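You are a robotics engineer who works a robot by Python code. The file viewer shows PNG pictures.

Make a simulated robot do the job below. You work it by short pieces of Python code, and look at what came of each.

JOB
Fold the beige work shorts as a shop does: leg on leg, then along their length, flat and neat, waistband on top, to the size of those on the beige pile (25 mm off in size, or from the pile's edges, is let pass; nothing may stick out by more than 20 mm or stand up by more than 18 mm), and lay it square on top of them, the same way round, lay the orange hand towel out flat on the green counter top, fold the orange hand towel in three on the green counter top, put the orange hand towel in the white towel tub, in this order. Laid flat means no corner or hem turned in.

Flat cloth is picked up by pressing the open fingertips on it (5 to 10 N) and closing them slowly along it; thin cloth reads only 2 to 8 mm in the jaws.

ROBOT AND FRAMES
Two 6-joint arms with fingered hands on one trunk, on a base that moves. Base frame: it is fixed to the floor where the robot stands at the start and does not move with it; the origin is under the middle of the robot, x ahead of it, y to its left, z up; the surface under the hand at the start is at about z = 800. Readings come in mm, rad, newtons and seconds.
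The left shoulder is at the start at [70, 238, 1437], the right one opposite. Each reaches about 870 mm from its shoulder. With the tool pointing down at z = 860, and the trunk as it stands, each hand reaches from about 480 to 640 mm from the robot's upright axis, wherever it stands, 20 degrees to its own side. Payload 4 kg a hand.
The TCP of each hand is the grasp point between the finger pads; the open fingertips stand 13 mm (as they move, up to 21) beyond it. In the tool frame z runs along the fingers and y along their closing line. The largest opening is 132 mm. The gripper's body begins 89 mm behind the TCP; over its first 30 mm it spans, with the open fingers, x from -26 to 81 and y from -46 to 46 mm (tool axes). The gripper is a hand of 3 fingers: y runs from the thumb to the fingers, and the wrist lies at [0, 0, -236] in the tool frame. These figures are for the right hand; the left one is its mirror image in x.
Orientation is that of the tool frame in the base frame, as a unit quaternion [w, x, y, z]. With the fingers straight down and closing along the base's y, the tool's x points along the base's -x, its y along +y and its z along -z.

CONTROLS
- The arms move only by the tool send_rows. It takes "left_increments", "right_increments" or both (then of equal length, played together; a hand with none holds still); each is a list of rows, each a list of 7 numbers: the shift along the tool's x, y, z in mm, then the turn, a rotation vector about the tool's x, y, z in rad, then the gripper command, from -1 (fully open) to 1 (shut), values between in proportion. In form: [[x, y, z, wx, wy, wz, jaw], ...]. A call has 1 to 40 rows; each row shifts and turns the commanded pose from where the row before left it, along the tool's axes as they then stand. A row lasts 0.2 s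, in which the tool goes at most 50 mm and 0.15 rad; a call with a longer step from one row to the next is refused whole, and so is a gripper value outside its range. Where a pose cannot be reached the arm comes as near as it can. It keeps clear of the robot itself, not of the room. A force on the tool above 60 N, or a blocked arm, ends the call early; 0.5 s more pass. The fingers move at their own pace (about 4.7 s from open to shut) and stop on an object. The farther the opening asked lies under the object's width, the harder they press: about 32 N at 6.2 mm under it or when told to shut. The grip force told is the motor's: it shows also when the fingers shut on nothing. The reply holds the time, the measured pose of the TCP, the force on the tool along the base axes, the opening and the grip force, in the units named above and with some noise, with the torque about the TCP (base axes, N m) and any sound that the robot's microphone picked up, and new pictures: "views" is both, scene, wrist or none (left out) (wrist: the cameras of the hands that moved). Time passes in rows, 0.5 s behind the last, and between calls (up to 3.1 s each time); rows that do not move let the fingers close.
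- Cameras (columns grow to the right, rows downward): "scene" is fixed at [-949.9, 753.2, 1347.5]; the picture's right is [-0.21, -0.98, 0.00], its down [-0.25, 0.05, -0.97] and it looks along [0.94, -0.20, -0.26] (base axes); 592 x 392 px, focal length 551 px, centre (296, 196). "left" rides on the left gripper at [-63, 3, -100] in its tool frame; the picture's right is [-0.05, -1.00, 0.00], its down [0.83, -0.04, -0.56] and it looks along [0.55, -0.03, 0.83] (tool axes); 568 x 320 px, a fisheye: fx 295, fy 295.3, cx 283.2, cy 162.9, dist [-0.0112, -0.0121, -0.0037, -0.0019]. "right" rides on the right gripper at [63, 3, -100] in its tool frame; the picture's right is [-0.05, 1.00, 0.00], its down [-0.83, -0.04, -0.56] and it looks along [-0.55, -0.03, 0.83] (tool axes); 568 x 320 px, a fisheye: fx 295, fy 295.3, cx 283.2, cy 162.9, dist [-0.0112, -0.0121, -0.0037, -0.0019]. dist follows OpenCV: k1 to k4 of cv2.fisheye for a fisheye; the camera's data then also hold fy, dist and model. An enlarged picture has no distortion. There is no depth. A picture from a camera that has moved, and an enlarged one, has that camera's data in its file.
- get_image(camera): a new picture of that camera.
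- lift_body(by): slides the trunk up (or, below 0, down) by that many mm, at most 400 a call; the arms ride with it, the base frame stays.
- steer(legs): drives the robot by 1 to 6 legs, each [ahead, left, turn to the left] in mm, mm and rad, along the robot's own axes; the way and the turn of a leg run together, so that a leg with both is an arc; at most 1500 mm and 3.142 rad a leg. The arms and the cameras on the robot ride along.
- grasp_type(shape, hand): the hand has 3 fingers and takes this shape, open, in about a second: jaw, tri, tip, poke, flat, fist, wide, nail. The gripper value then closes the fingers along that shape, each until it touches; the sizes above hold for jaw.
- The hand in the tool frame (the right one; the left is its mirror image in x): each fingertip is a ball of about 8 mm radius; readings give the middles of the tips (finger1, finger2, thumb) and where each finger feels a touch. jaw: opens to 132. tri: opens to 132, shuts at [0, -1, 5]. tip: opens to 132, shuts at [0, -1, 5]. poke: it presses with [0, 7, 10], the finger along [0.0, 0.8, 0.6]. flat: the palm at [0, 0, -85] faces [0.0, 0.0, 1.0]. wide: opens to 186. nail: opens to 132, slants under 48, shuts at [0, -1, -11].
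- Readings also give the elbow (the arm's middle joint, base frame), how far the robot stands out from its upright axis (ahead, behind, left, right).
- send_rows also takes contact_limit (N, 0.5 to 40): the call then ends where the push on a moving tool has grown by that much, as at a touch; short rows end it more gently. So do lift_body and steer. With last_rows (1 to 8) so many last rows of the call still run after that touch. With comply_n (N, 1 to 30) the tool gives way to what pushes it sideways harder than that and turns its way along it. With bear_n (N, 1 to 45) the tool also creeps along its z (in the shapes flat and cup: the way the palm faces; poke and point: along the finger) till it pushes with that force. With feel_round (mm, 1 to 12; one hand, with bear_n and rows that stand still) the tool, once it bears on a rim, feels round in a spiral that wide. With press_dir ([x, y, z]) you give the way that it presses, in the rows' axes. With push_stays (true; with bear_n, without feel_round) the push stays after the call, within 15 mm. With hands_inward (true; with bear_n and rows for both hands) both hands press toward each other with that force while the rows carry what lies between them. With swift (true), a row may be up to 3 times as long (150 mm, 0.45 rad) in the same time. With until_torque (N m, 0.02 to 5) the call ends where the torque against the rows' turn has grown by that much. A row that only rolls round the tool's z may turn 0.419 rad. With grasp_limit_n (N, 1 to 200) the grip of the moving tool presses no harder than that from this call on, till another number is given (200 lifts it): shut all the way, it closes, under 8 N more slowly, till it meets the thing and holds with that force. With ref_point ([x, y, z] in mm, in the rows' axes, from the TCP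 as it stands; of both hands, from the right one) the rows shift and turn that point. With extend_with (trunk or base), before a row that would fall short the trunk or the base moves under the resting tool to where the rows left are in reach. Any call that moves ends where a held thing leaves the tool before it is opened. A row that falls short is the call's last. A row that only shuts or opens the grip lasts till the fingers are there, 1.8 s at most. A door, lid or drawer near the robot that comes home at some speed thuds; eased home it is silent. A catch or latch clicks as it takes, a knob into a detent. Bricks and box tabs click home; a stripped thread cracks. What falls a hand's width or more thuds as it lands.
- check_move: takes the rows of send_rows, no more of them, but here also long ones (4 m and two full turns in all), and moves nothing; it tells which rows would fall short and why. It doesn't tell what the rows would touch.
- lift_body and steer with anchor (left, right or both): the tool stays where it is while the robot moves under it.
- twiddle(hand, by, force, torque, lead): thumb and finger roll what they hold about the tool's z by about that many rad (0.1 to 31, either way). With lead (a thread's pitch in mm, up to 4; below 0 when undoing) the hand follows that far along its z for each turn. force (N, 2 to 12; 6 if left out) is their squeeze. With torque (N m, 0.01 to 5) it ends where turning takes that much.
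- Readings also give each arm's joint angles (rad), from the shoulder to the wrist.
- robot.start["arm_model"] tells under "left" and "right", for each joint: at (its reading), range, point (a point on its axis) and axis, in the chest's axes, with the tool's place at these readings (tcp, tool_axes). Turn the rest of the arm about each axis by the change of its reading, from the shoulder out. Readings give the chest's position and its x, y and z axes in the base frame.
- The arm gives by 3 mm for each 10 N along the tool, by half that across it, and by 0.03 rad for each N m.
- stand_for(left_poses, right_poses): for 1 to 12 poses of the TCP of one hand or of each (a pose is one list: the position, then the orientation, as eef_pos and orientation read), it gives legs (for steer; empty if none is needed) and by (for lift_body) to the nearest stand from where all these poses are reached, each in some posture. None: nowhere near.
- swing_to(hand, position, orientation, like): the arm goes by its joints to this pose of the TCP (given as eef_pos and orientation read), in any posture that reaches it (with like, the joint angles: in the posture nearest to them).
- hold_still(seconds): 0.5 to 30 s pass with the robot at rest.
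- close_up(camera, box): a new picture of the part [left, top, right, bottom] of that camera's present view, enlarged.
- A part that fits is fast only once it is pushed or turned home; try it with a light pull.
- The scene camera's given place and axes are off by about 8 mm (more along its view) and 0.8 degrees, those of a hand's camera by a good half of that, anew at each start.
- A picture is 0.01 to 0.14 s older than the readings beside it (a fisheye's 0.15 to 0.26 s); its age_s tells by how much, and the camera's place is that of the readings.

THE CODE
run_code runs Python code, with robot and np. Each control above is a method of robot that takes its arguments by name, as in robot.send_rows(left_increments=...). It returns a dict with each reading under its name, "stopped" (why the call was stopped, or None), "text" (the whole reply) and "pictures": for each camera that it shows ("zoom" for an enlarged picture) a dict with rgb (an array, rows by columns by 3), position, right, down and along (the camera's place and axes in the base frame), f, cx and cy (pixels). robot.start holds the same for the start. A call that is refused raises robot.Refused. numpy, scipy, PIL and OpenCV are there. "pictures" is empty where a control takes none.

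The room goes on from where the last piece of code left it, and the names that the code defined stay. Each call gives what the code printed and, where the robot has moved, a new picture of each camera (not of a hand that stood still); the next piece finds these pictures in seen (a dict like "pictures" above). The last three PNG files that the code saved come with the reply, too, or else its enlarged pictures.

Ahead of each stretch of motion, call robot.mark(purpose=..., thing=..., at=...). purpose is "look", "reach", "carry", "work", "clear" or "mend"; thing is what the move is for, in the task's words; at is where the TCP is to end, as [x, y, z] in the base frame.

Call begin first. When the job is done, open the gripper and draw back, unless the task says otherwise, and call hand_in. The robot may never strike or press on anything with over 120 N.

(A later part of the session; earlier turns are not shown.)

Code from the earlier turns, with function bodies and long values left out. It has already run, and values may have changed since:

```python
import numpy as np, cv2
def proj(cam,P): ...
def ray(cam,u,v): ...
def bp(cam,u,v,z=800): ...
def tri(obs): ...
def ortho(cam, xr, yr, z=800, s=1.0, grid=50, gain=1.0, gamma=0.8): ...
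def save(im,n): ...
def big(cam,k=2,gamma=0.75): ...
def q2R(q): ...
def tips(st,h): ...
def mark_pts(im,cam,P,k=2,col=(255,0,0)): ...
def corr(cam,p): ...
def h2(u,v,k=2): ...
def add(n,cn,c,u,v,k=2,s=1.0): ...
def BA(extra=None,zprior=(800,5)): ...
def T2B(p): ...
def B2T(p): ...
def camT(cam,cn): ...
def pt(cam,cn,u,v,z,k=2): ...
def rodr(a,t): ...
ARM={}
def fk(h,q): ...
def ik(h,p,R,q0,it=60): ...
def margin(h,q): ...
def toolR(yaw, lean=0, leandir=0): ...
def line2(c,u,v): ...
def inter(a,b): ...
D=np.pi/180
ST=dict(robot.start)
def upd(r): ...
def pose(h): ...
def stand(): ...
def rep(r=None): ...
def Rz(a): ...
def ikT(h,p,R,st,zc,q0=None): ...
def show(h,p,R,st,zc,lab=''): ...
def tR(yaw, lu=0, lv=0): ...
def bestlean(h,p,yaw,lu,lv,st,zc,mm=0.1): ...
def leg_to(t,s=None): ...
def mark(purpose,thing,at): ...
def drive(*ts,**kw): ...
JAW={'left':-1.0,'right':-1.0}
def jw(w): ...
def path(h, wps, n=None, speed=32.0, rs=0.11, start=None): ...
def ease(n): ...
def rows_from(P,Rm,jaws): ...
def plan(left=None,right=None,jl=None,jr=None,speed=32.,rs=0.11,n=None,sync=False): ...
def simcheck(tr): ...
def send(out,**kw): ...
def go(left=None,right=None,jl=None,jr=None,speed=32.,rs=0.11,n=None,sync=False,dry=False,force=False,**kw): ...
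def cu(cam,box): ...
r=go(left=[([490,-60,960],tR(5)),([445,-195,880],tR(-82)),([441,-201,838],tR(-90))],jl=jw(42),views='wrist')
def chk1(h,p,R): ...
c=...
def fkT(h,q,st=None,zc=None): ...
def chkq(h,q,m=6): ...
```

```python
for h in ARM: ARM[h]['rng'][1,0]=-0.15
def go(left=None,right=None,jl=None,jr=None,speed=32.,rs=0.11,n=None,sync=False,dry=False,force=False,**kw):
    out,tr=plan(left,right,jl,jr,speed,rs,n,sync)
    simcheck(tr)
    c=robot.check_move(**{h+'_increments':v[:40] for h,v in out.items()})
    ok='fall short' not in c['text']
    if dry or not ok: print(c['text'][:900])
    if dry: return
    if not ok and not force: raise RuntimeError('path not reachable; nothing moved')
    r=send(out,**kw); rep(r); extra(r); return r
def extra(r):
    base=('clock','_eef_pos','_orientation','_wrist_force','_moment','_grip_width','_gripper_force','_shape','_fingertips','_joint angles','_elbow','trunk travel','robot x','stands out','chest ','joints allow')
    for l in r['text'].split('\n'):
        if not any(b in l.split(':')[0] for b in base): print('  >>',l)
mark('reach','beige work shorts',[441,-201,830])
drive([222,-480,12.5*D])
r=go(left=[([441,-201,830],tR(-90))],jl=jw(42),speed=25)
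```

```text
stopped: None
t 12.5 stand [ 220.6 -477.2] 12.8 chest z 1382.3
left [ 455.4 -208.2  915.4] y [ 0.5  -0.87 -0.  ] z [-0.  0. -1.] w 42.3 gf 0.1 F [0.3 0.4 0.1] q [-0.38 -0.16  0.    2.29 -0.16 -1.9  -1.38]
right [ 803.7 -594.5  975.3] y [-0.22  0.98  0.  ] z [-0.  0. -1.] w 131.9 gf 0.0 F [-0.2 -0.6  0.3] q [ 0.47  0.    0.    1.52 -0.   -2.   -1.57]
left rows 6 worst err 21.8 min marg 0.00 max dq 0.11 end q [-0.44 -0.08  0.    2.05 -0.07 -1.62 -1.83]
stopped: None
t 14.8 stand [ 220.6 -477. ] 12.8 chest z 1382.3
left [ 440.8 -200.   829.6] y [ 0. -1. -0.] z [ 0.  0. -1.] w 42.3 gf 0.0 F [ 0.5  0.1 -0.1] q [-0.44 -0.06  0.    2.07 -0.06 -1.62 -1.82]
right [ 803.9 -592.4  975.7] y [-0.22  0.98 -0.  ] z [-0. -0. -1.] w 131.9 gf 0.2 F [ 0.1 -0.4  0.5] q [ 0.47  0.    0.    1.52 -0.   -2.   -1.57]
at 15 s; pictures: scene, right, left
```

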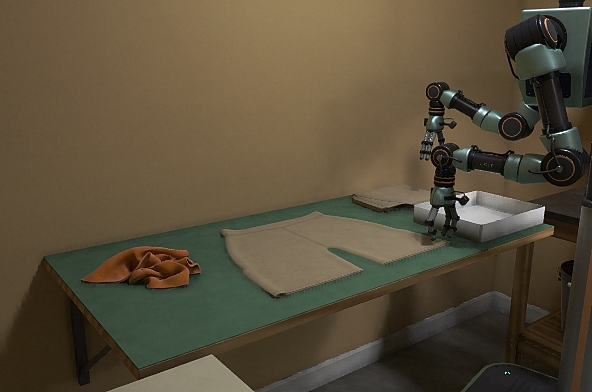

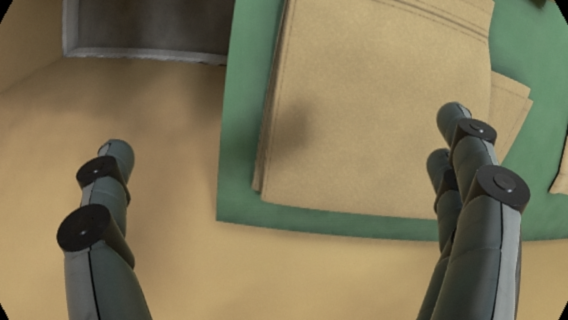

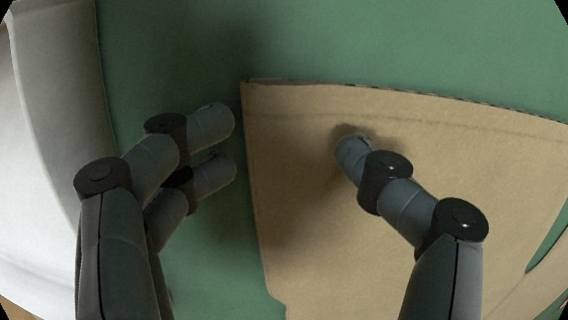

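```python
def still(h,n,j=None): return [[0,0,0,0,0,0,JAW[h] if j is None else j] for _ in range(n)]
mark('reach','beige work shorts',[441,-201,813])
rows=[[0,0,5,0,0,0,JAW['left']],[0,0,4,0,0,0,JAW['left']],[0,0,2,0,0,0,JAW['left']]]+still('left',4)
r=send({'left':rows},bear_n=7); rep(r); extra(r); print(ST['left_fingertips'])
a=cu('left',[150,40,420,220]); save(big(a,2,0.75),'a')
b=cu('scene',[390,190,490,256]); save(big(b,2,0.6),'b')
```

```text
stopped: None
t 16.6 stand [ 220.6 -477. ] 12.8 chest z 1382.3
left [ 441.6 -200.1  814.8] y [ 0.   -1.   -0.01] z [ 0.    0.01 -1.  ] w 42.3 gf 0.0 F [-0.8  0.   8.2] q [-0.44 -0.07  0.    2.02 -0.07 -1.57 -1.82]
right [ 803.7 -592.8  975.7] y [-0.22  0.98  0.  ] z [-0.  0. -1.] w 131.9 gf 0.1 F [ 0.1 -0.2  0.2] q [ 0.48  0.    0.    1.52 -0.   -1.99 -1.57]
  >> left_mean force: [-1.27, 0.08, 8.81]
  >> right_mean force: [0.29, -0.26, 0.28]
[[-12.1, 28.9, 4.5], [11.9, 28.5, 4.9], [0.1, -30.4, 3.9]]
at 17 s; pictures: scene, left, a.png, b.png
```

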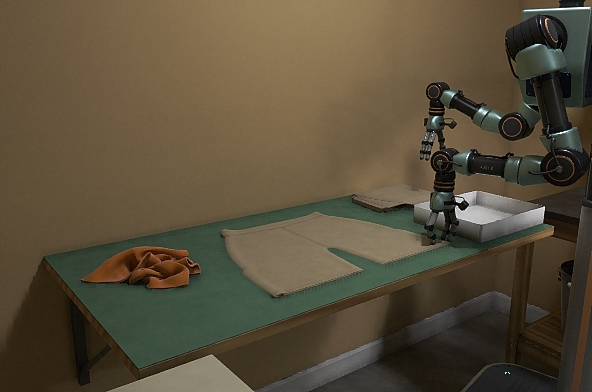

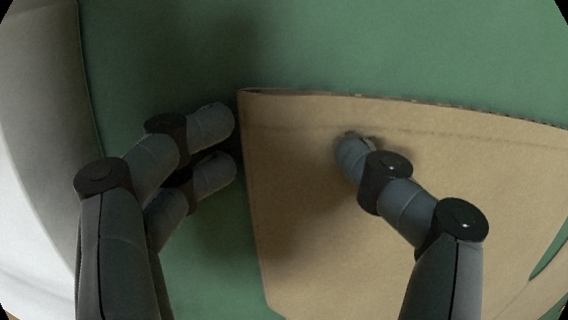

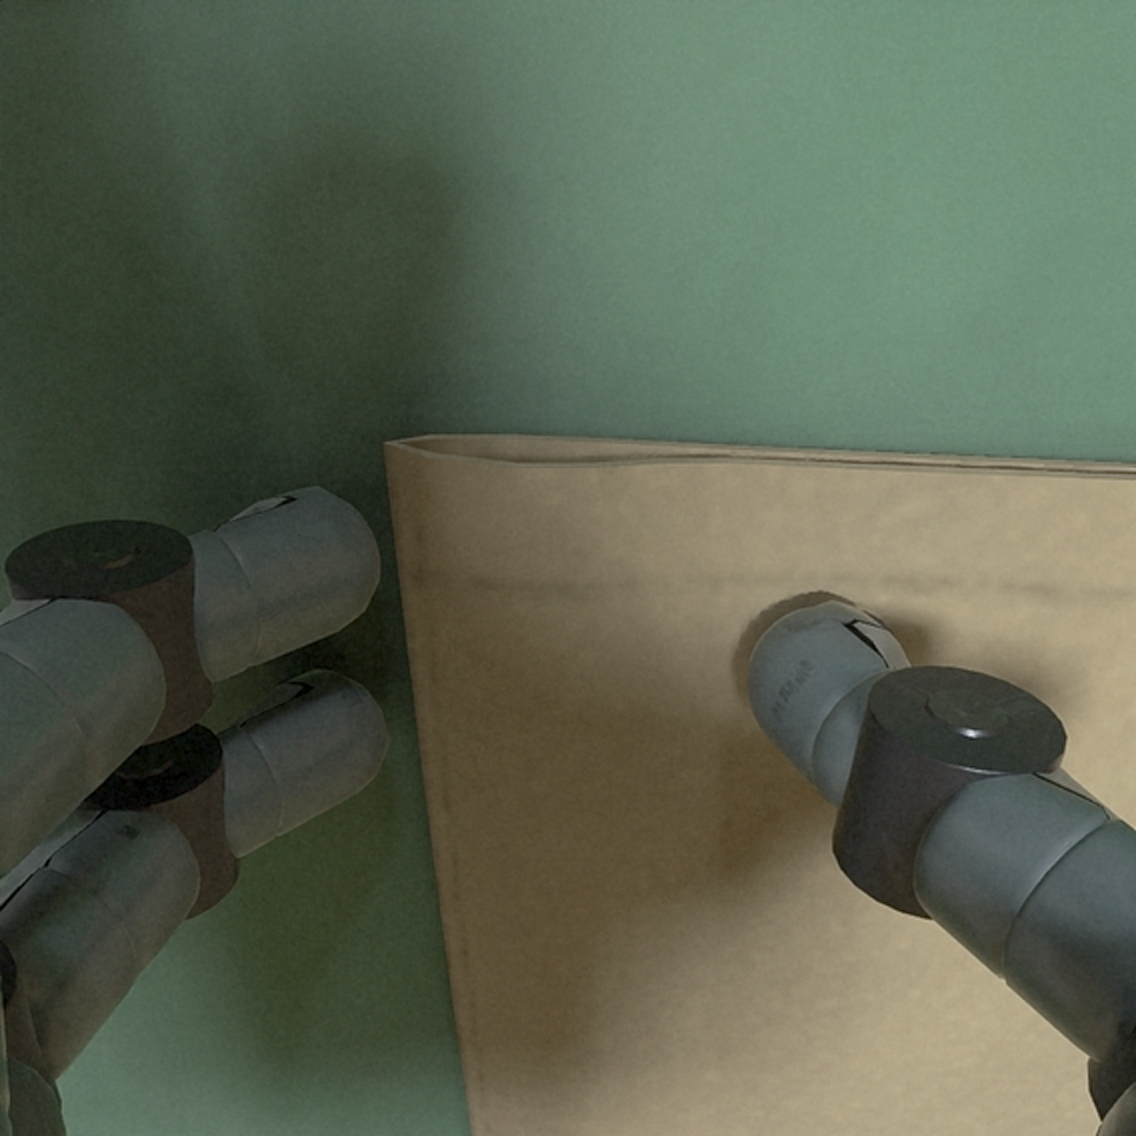

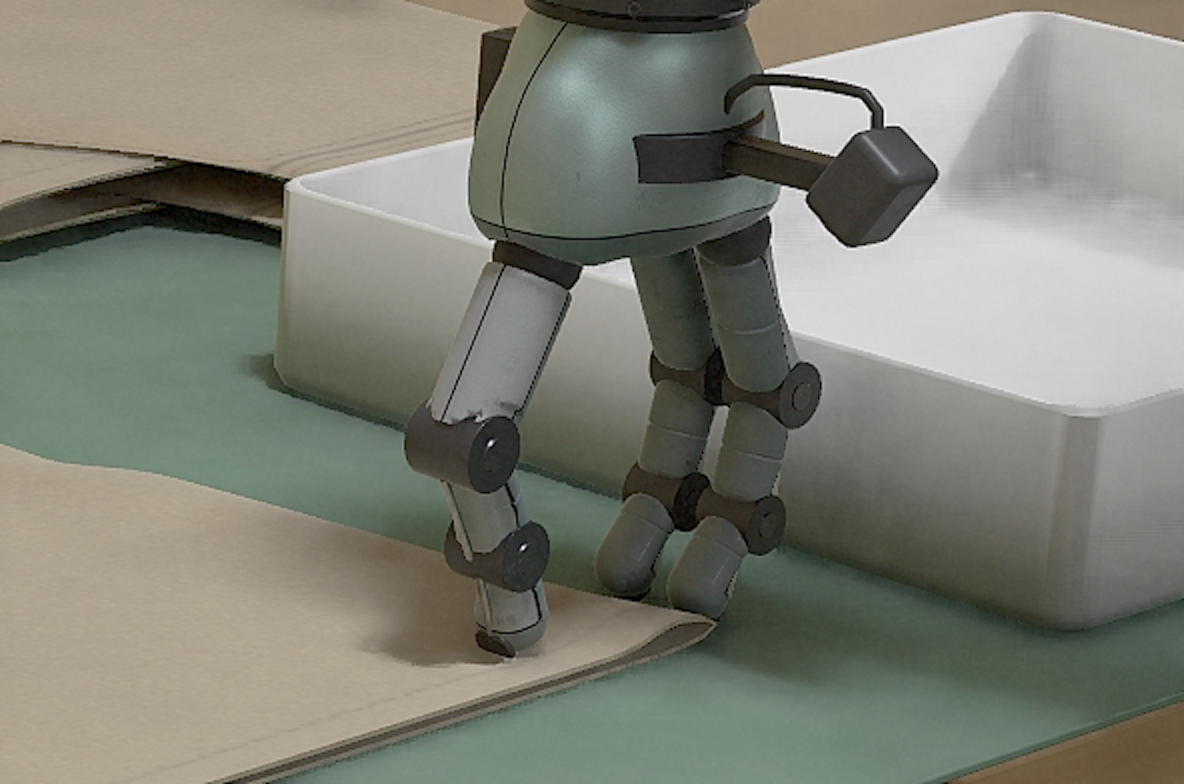

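```python
def close_rows(w0,shift,n=10,tail=3):
    return [[0,shift/n,0,0,0,0,jw(w0*(1-(i+1)/n))] for i in range(n)]+[[0,0,0,0,0,0,1.0]]*tail
mark('work','beige work shorts',[441,-184,814])
r=send({'left':close_rows(42,-16)},bear_n=7); rep(r); extra(r); print(ST['left_fingertips'])
a=cu('left',[150,40,420,220]); save(big(a,2,0.75),'a')
b=cu('scene',[380,195,480,261]); save(big(b,2,0.6),'b')
```

```text
stopped: None
t 19.4 stand [ 220.6 -477. ] 12.8 chest z 1382.3
left [ 442.1 -185.4  813.1] y [ 0. -1.  0.] z [-0. -0. -1.] w 9.0 gf 32.2 F [ 0.2 -1.3  7.3] q [-0.43  0.01  0.    2.    0.02 -1.58 -1.79]
right [ 803.8 -593.   975.6] y [-0.22  0.98  0.  ] z [-0.  0. -1.] w 131.9 gf 0.0 F [-0.  -0.3  0.3] q [ 0.47  0.    0.    1.52 -0.   -1.99 -1.57]
  >> left_mean force: [0.78, -1.46, 7.7]
  >> right_mean force: [0.05, -0.29, 0.26]
[[-12.6, 7.7, 2.3], [12.5, 9.3, 2.6], [0.6, -3.8, -1.3]]
at 19 s; pictures: scene, left, a.png, b.png
```

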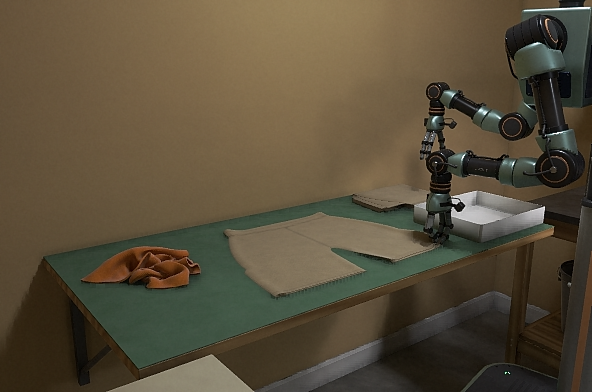

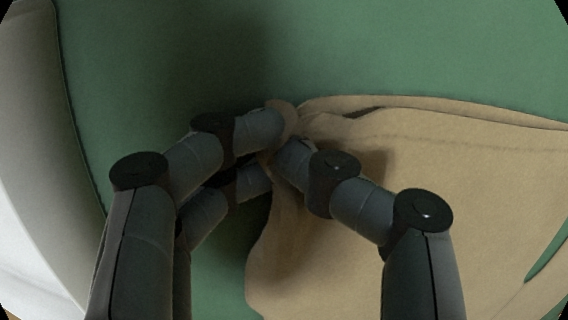

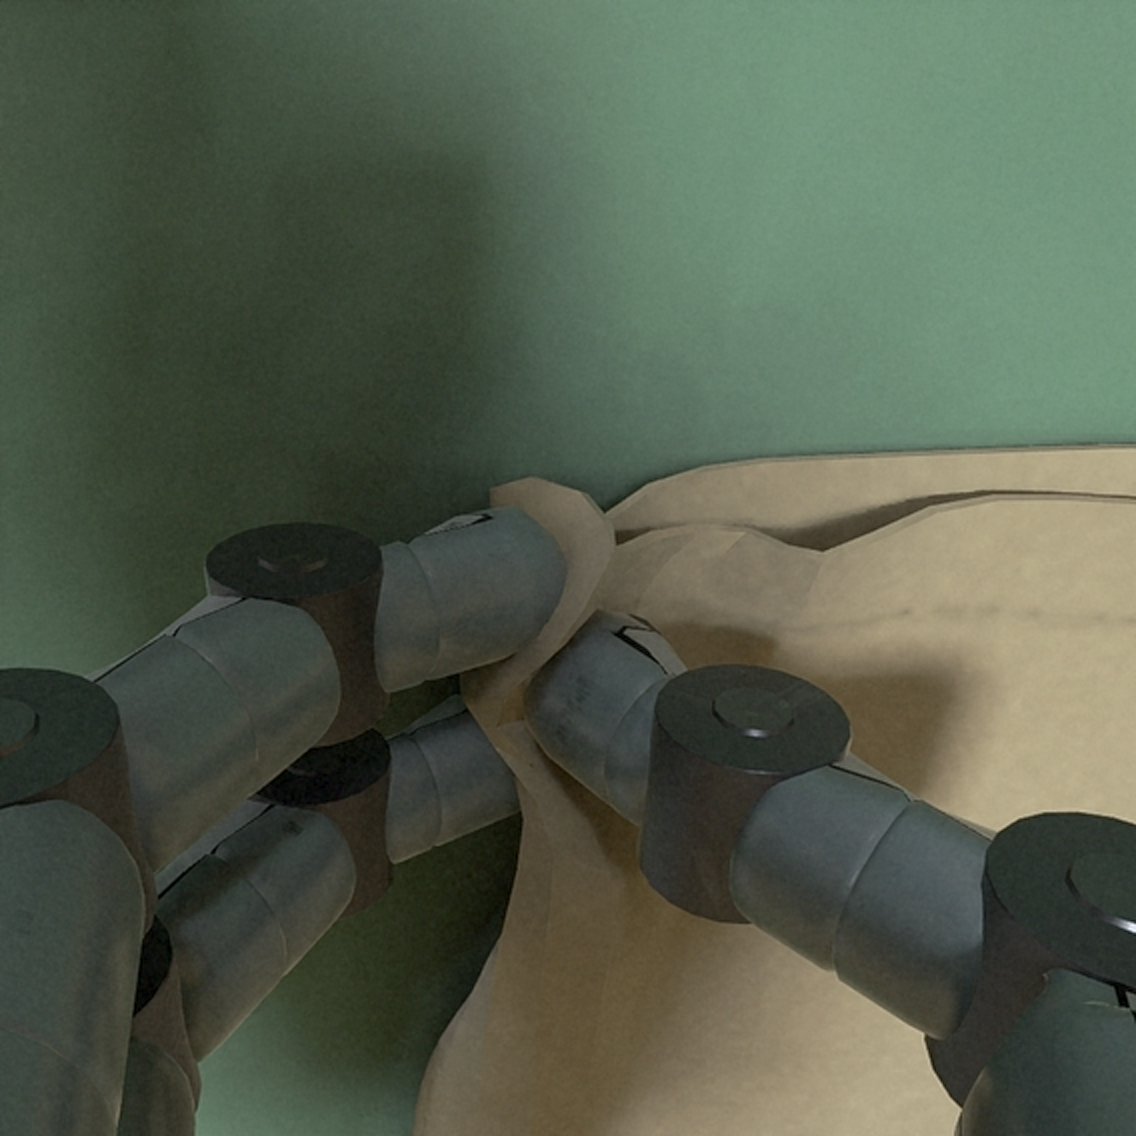

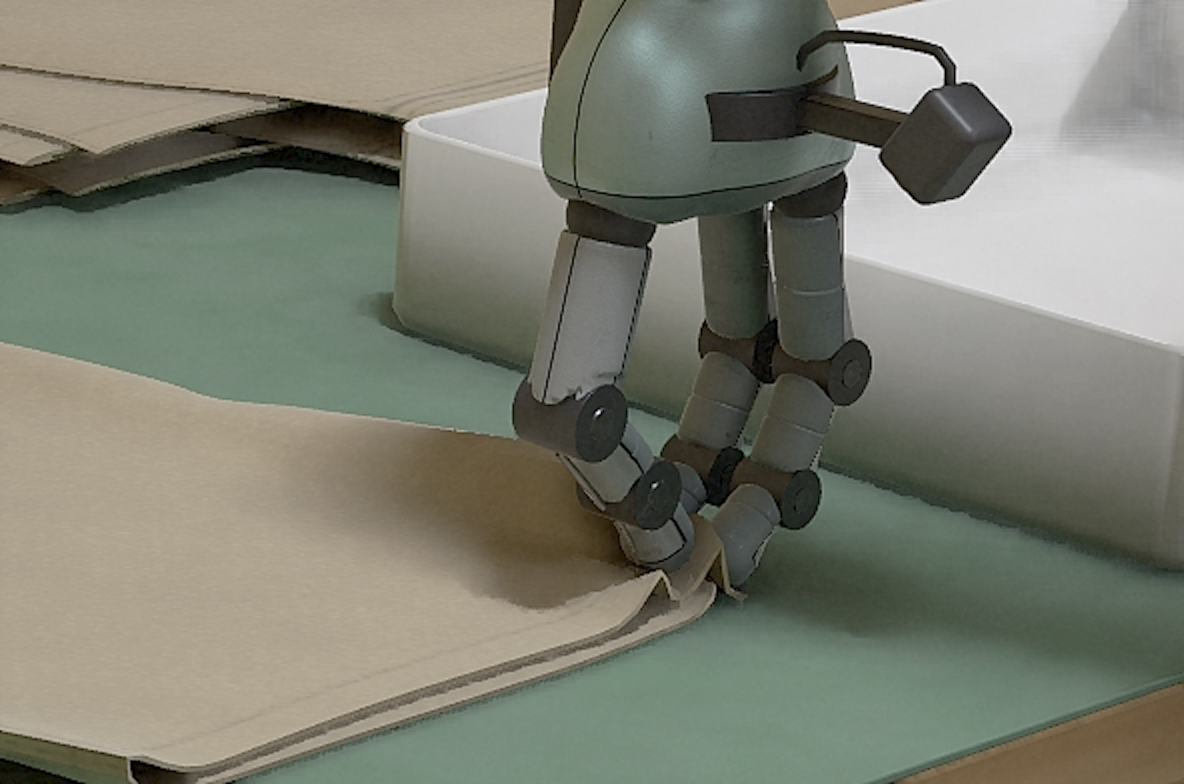

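```python
def smap(box,xr,yr,z=804,s=1.3,name='a',gamma=0.6):
    c=cu('scene',box); save(ortho(camT(c,'scene'),xr,yr,z=z,s=s,grid=50,gamma=gamma),name); return c
c=smap([200,180,470,330],(300,1050),(-350,500))
zc=1382
s0=stand(); s1=np.array([285,-235,36*D]); s2=np.array([285,77,36*D])
for f in np.linspace(0,1,5): show('left',[468,35,885],tR(-90,10,-25),s0+(s1-s0)*f,zc,'B1')
show('left',[445,40,940],tR(-90,15,-30),s1,zc,'B1up')
show('left',[440,385,822],tR(-90,5,-35),s2,zc,'B2')
show('right',[868,-85,812],tR(90),s1,zc,'A0')
show('right',[868,-85,880],tR(90),s1,zc,'A0h')
show('right',[866,-60,900],tR(90),s1,zc,'A1')
show('right',[868,272,822],tR(90),s2,zc,'A2')
```

```text
B1 left [468  35 885] err 0.0 marg 0.77 [-0.29  1.01  0.    1.51  1.53 -1.24 -2.02]
B1 left [468  35 885] err 0.0 marg 0.62 [-0.22  0.8   0.    1.69  1.26 -1.38 -1.88]
B1 left [468  35 885] err 0.0 marg 0.44 [-0.18  0.54  0.    1.83  1.   -1.57 -1.85]
B1 left [468  35 885] err 0.0 marg 0.26 [-0.19  0.23  0.    1.94  0.71 -1.75 -1.93]
B1 left [468  35 885] err 0.0 marg 0.05 [-0.25 -0.1   0.    2.01  0.37 -1.87 -2.13]
B1up left [445  40 940] err 0.0 marg 0.13 [-0.3   0.13  0.    2.18  0.74 -1.87 -1.93]
B2 left [440 385 822] err 0.0 marg 0.22 [-0.13  0.13  0.    1.63  0.68 -1.79 -2.15]
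A0 right [868 -85 812] err 0.0 marg 0.12 [ 0.51 -0.03  0.    0.92 -0.03 -1.44 -0.92]
A0h right [868 -85 880] err 0.0 marg 0.11 [ 0.48 -0.04  0.    1.19 -0.03 -1.67 -0.93]
A1 right [866 -60 900] err 0.0 marg 0.07 [ 0.54 -0.08  0.    1.16 -0.07 -1.7  -0.91]
A2 right [868 272 822] err 0.0 marg 0.06 [ 0.64 -0.09  0.    0.74 -0.08 -1.39 -0.87]
at 19 s; pictures: a.png
```

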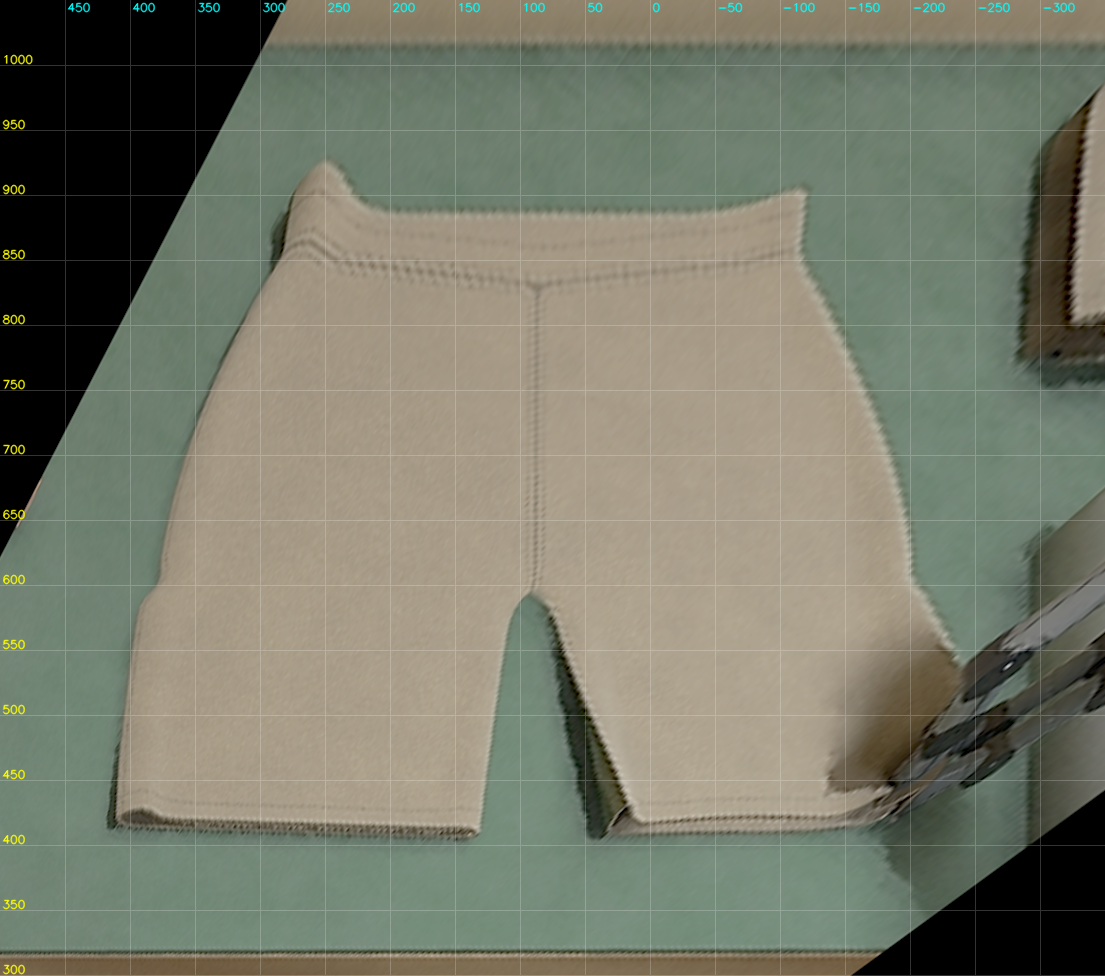

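```python
mark('work','beige work shorts',[465,30,890])
r=go(left=[([446,-165,855],tR(-90,2,-5)),([455,-80,895],tR(-90,6,-15)),([465,30,890],tR(-90,10,-26))],speed=22,views='both')
c=cu('scene',[200,170,470,320]); save(big(c,2,0.6),'a')
a=cu('left',[60,0,560,320]); save(big(a,2,0.75),'b')
```

```text
left rows 15 worst err 0.0 min marg 0.15 max dq 0.18 end q [-0.32  1.03  0.    1.53  1.56 -1.22 -2.01]
stopped: None
t 23.0 stand [ 220.6 -477. ] 12.8 chest z 1382.3
left [464.9  31.6 887.3] y [-0.04 -0.9   0.43] z [ 0.17 -0.43 -0.89] w 8.4 gf 32.1 F [ 0.2  0.5 -0.5] q [-0.34  1.05  0.    1.53  1.58 -1.21 -2.03]
right [ 803.4 -591.7  975.7] y [-0.22  0.98 -0.  ] z [-0. -0. -1.] w 131.9 gf 0.0 F [-0.1 -0.3  0.2] q [ 0.47  0.    0.    1.52  0.   -2.   -1.57]
at 23 s; pictures: scene, left, a.png, b.png
```

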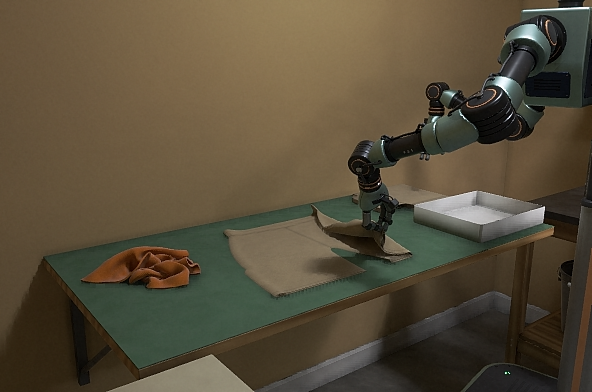

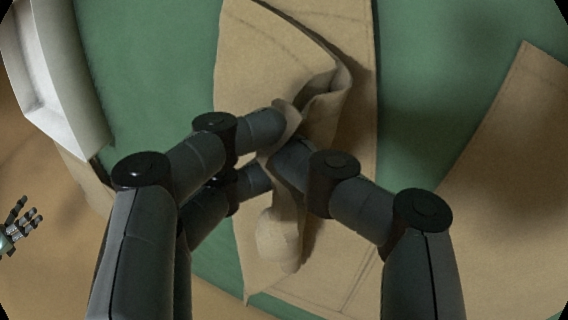

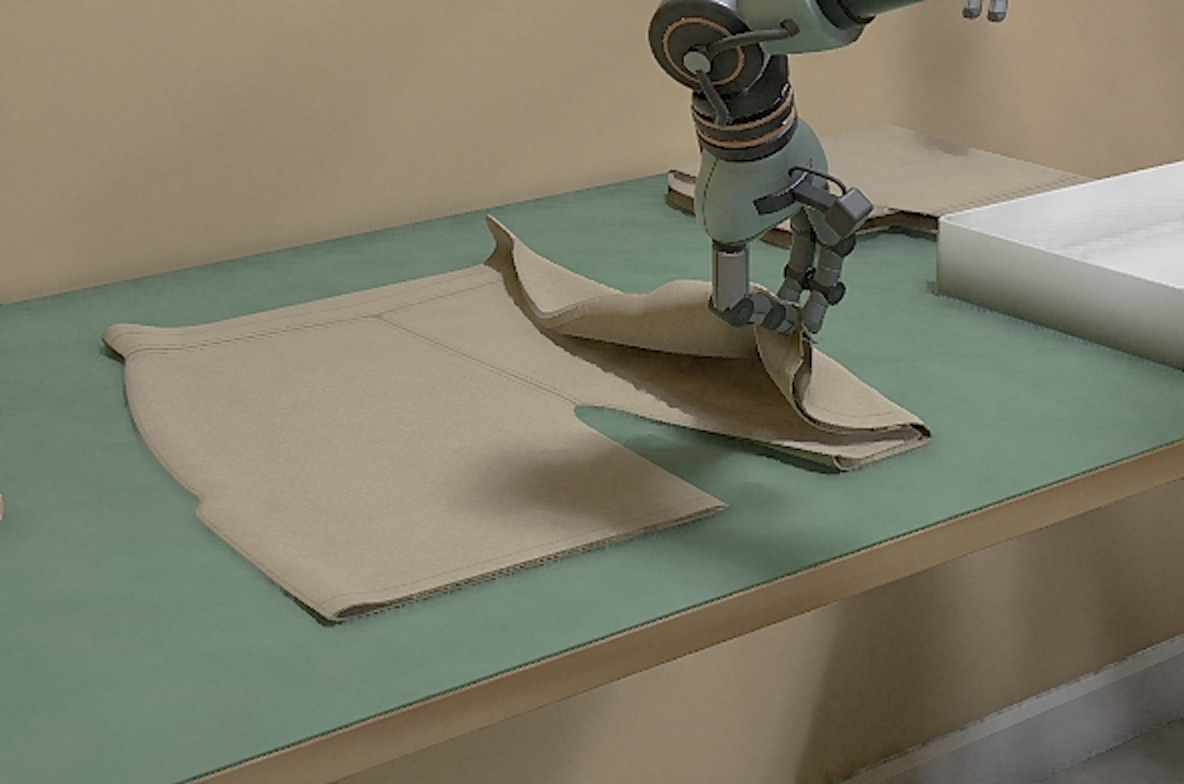

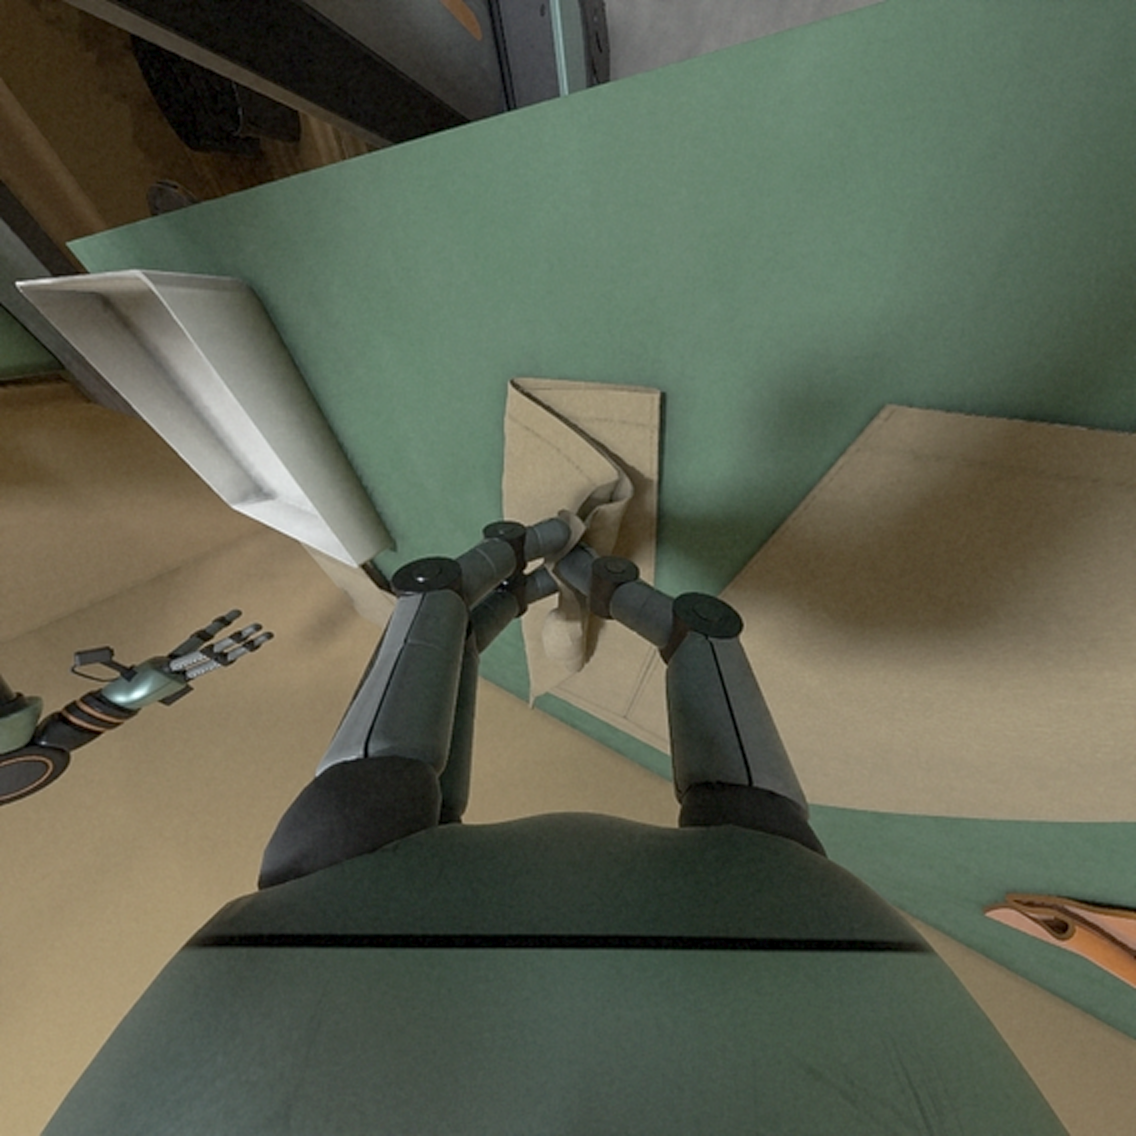

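```python
mark('reach','beige work shorts',[865,-110,975])
r=drive([283,-245,36*D],anchor='left'); extra(r)
c=cu('scene',[270,180,370,246]); save(big(c,2,0.6),'a')
a=cu('right',[150,0,500,260]); save(big(a,2,0.8),'b')
```

```text
stopped: None
t 29.3 stand [ 284.7 -248.6] 35.6 chest z 1382.3
left [469.5  32.4 887. ] y [-0.04 -0.9   0.43] z [ 0.16 -0.44 -0.89] w 8.1 gf 32.3 F [ 0.3  0.3 -0.4] q [-0.24 -0.05  0.    2.01  0.43 -1.88 -2.1 ]
right [ 866.4 -123.8  975.2] y [-0.58  0.81 -0.  ] z [ 0. -0. -1.] w 131.9 gf 0.2 F [ 0.1 -0.4  0.3] q [ 0.47  0.    0.    1.52 -0.   -2.   -1.57]
at 29 s; pictures: scene, right, left, a.png, b.png
```

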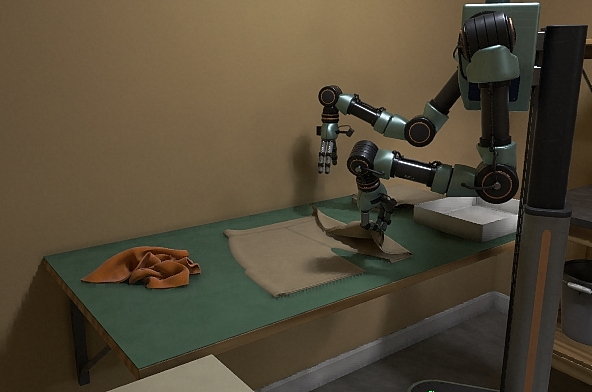

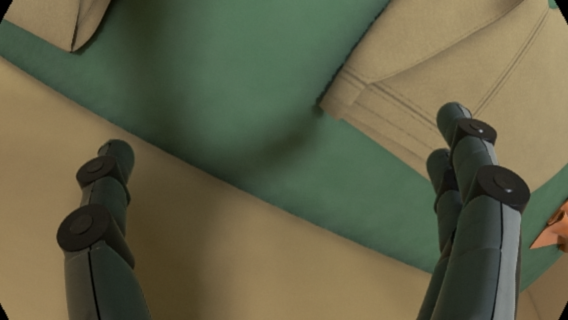

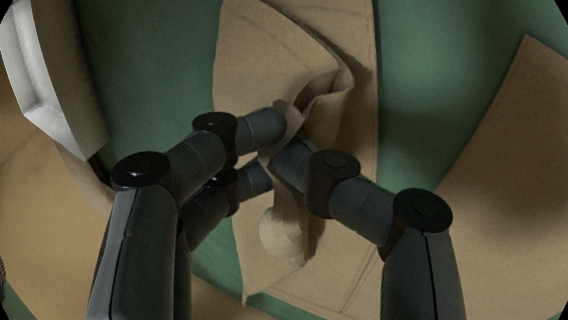

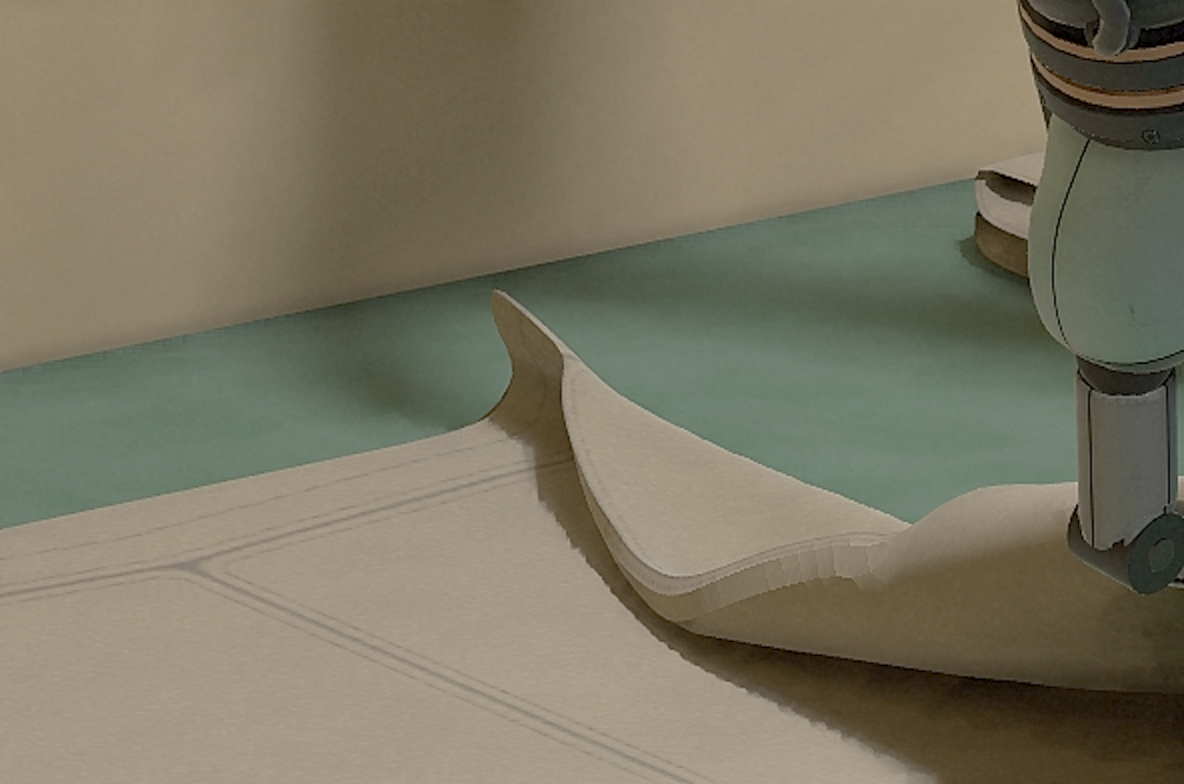

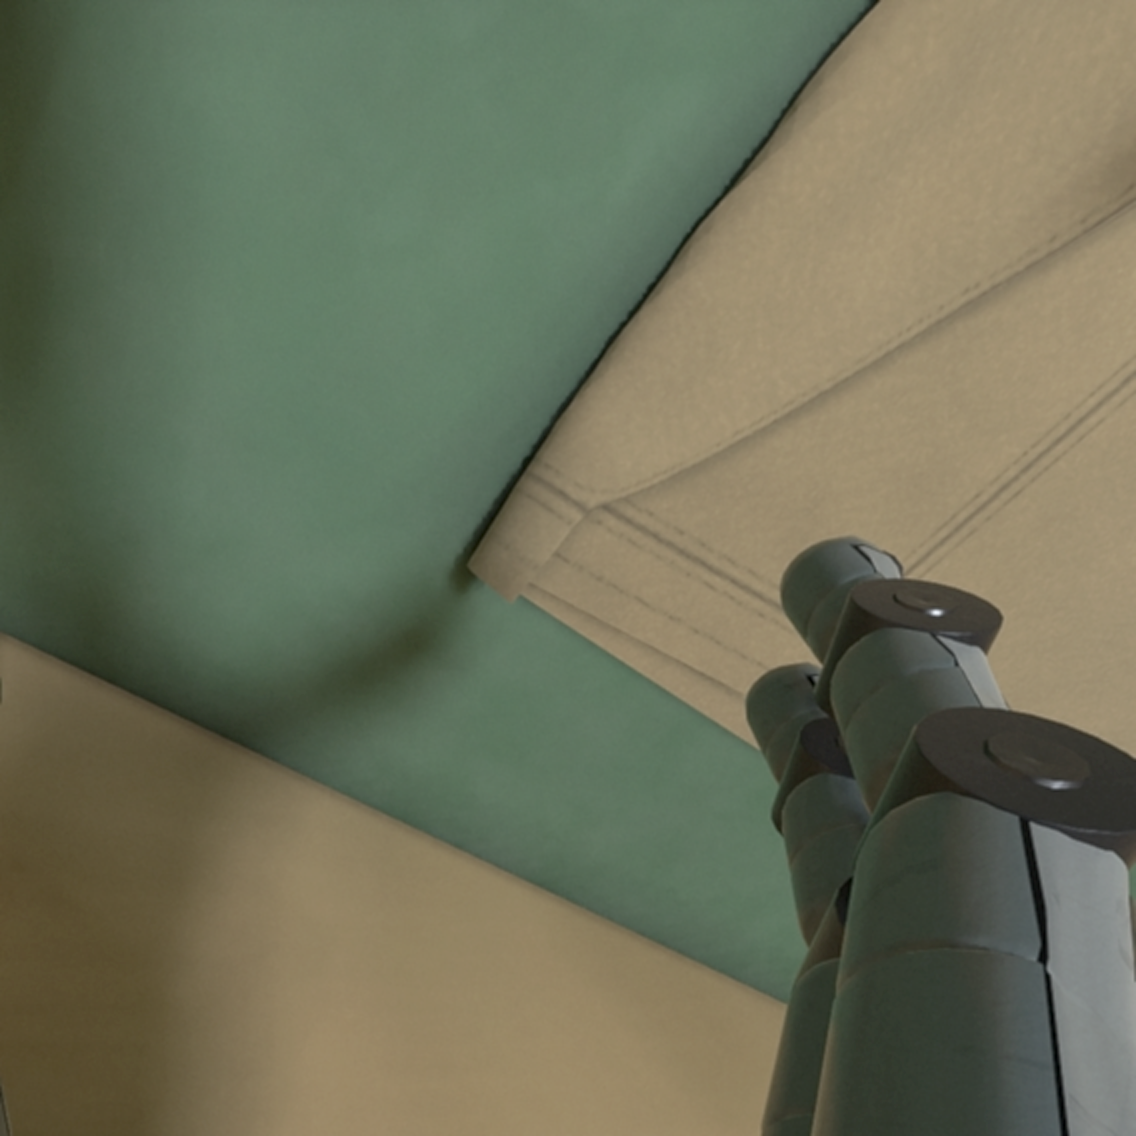

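```python
def tr2(c1,n1,p1,c2,n2,p2,k1=2,k2=2):
    p,e=tri([(camT(c1,n1),*h2(*p1,k1)),(camT(c2,n2),*h2(*p2,k2))]); return p.round(1),round(e[0],1)
print('tip',tr2(c,'scene',(498,290),a,'right',(514,602)))
print('seam',tr2(c,'scene',(567,355),a,'right',(590,508)))
print('Tj',pt(c,'scene',190,567,804), 'outer bottom',pt(a,'right',468,567,815),pt(a,'right',528,470,812))
for z in (812,830,840): show('right',[858,-66,z],tR(90),stand(),1382,'A')
```

```text
tip (array([877. , -59.2, 847.7]), 1.2)
seam (array([838.1, -54.4, 837.5]), 0.4)
Tj [826.   86.5 804. ] outer bottom [885.2 -69.3 815. ] [842.9 -72.4 812. ]
A right [858 -66 812] err 0.0 marg 0.05 [ 0.58 -0.1   0.    0.8  -0.08 -1.39 -0.88]
A right [858 -66 830] err 0.0 marg 0.05 [ 0.56 -0.1   0.    0.9  -0.09 -1.47 -0.89]
A right [858 -66 840] err 0.0 marg 0.05 [ 0.55 -0.1   0.    0.94 -0.09 -1.5  -0.89]
at 29 s; pictures: none, as the robot has not moved
```

```python
mark('reach','beige work shorts',[860,-62,829])
out,tr=plan(right=[([861,-68,900],tR(96)),([860,-62,829],tR(90))],jr=jw(42),speed=14)
simcheck(tr); print(robot.check_move(right_increments=out['right'])['text'][:200])
r=send(out); rep(r); extra(r)
c=cu('scene',[270,180,370,246]); save(big(c,2,0.6),'a')
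a=cu('right',[150,40,420,220]); save(big(a,2,0.8),'b')
```

```text
right rows 15 worst err 0.0 min marg 0.03 max dq 0.08 end q [ 0.58 -0.1   0.    0.86 -0.09 -1.45 -0.88]
every row is in reach
right fingertips at the last pose, as now bent (base frame): [[764.0, 365.0, 825.0], [786.0, 375.0, 825.0], [838.0, 235.0, 826.0]]
stopped: None
t 33.2 stand [ 284.8 -248.5] 35.6 chest z 1382.3
left [469.4  32.6 887.1] y [-0.04 -0.9   0.43] z [ 0.16 -0.44 -0.89] w 8.1 gf 32.4 F [ 0.   0.5 -0.7] q [-0.24 -0.05  0.    2.01  0.43 -1.88 -2.1 ]
right [858.6 -62.1 830.2] y [-0.  1.  0.] z [-0.  0. -1.] w 40.6 gf 0.0 F [ 0.  -0.4  0.3] q [ 0.55 -0.1   0.    0.94 -0.09 -1.48 -0.89]
at 33 s; pictures: scene, right, a.png, b.png
```

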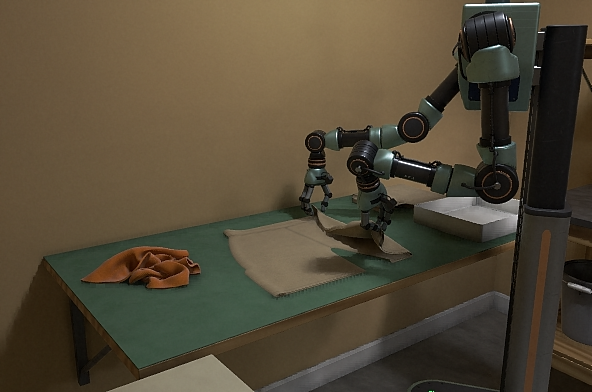

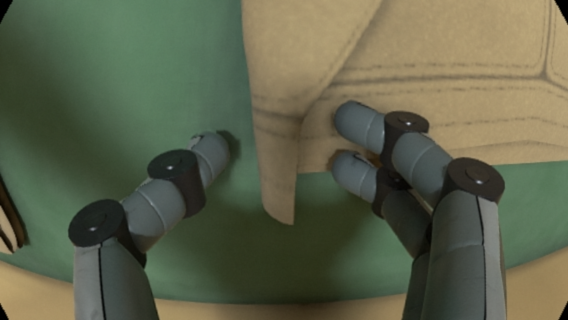

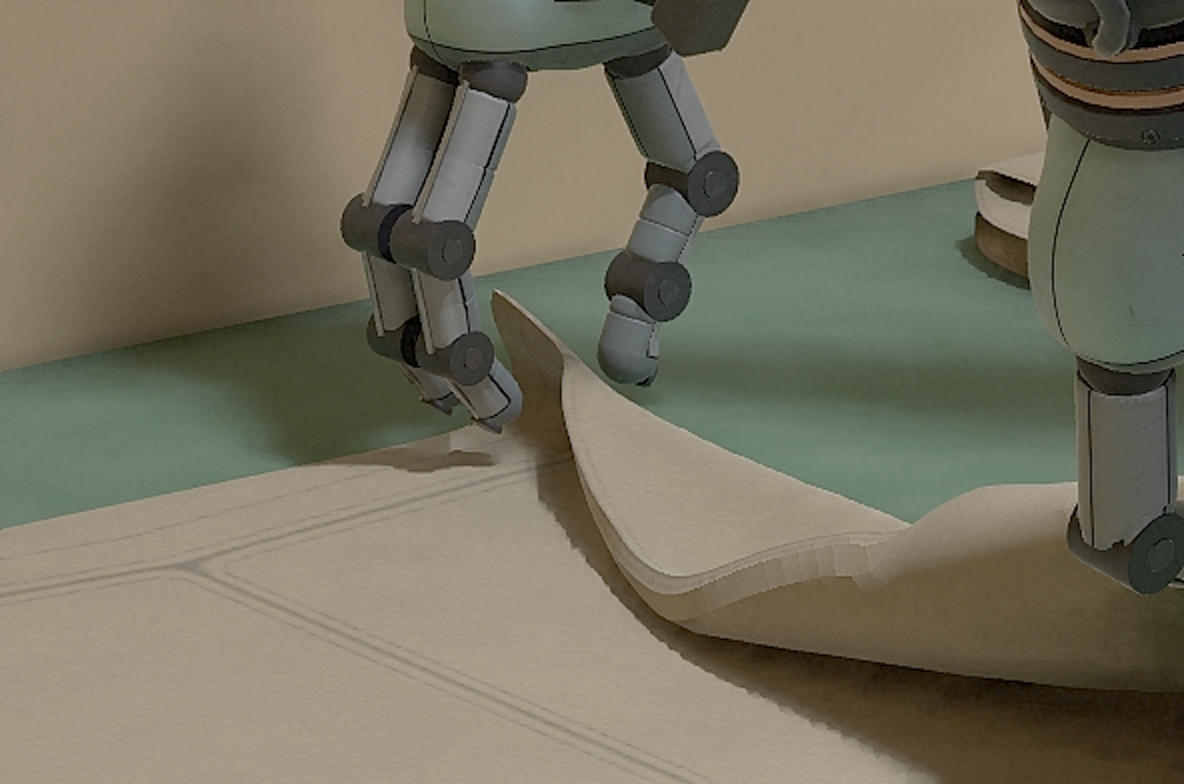

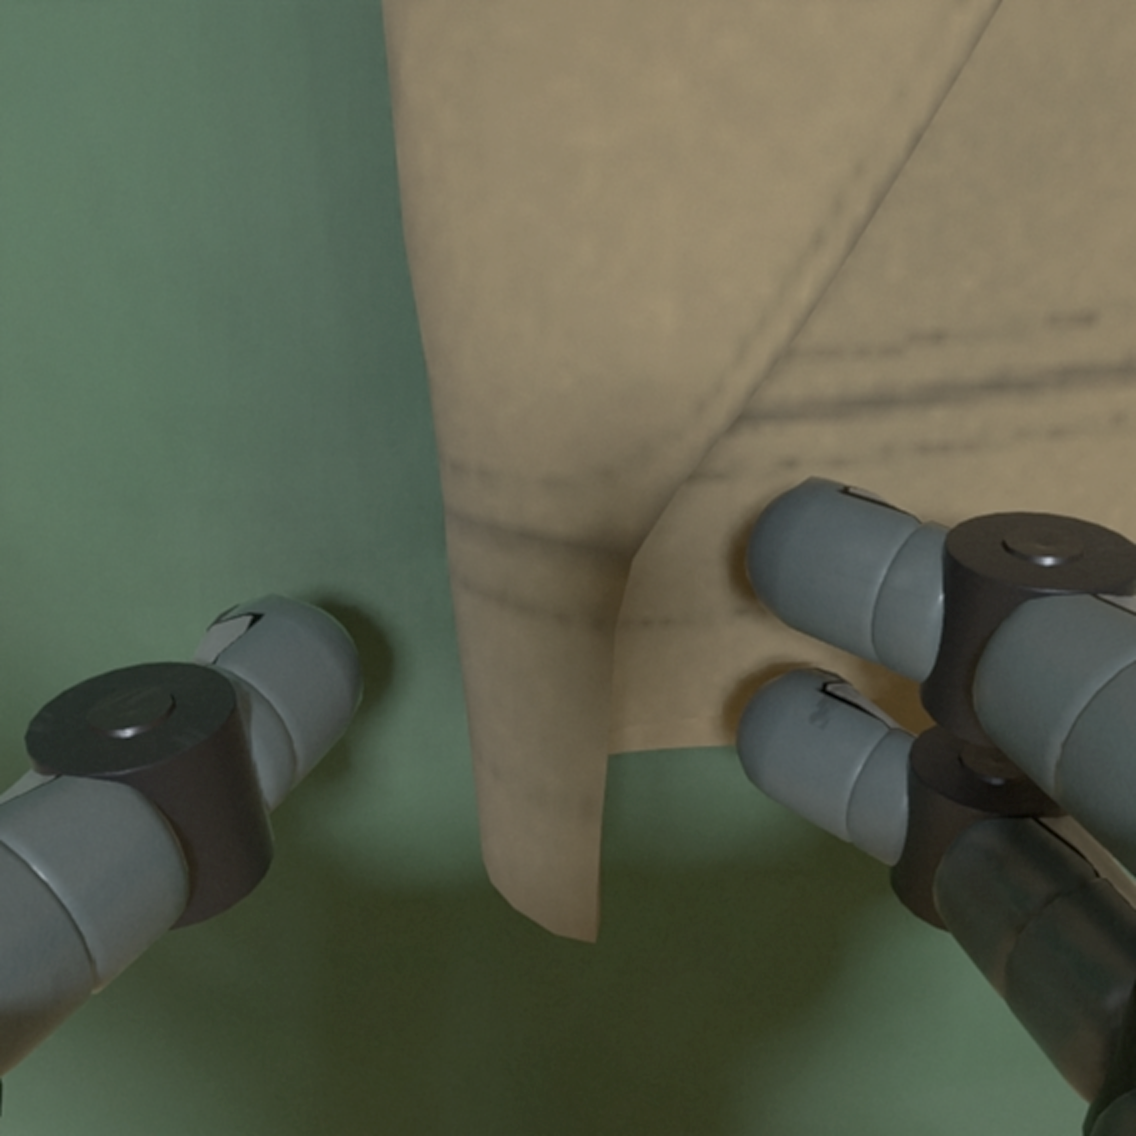

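```python
mark('work','beige work shorts',[858,-50,895])
r=send({'right':[[0,0,0,0,0,0,jw(w)] for w in (34,27,20,13,6,0,0)]}); rep(r); extra(r)
if ST['right_grip_width']>1.5:
    r=go(left=[([446,42,945],tR(-90,15,-30))],right=[([858,-50,895],tR(90))],speed=18)
c=cu('scene',[200,150,470,320]); save(big(c,2,0.6),'a')
a=cu('right',[150,40,420,220]); save(big(a,2,0.8),'b')
```

```text
stopped: None
t 35.9 stand [ 284.7 -248.6] 35.6 chest z 1382.3
left [469.3  32.5 887.1] y [-0.04 -0.9   0.43] z [ 0.16 -0.44 -0.89] w 8.1 gf 32.5 F [ 0.4  0.4 -0.6] q [-0.24 -0.05  0.    2.01  0.43 -1.88 -2.1 ]
right [858.5 -62.2 830.1] y [-0.  1. -0.] z [-0. -0. -1.] w 9.3 gf 31.9 F [-0.5 -0.4  0.3] q [ 0.55 -0.1   0.    0.94 -0.09 -1.48 -0.89]
  >> left_mean force: [-0.06, 0.41, -0.62]
  >> right_mean force: [0.15, -0.5, 0.32]
left rows 5 worst err 0.0 min marg 0.11 max dq 0.10 end q [-0.27  0.21  0.    2.16  0.82 -1.85 -1.89]
right rows 5 worst err 0.0 min marg 0.02 max dq 0.06 end q [ 0.58 -0.13  0.    1.07 -0.11 -1.66 -0.89]
stopped: None
t 37.9 stand [ 284.8 -248.5] 35.6 chest z 1382.3
left [445.5  41.7 945.2] y [-0.07 -0.87  0.5 ] z [ 0.25 -0.5  -0.83] w 8.1 gf 32.1 F [ 0.4  0.2 -0.8] q [-0.29  0.2   0.    2.19  0.82 -1.85 -1.88]
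right [858.2 -50.3 894.9] y [0.01 1.   0.  ] z [-0.  0. -1.] w 8.7 gf 32.1 F [-0.8  0.2 -0.5] q [ 0.55 -0.13  0.    1.13 -0.11 -1.68 -0.89]
at 39 s; pictures: scene, right, left, a.png, b.png
```

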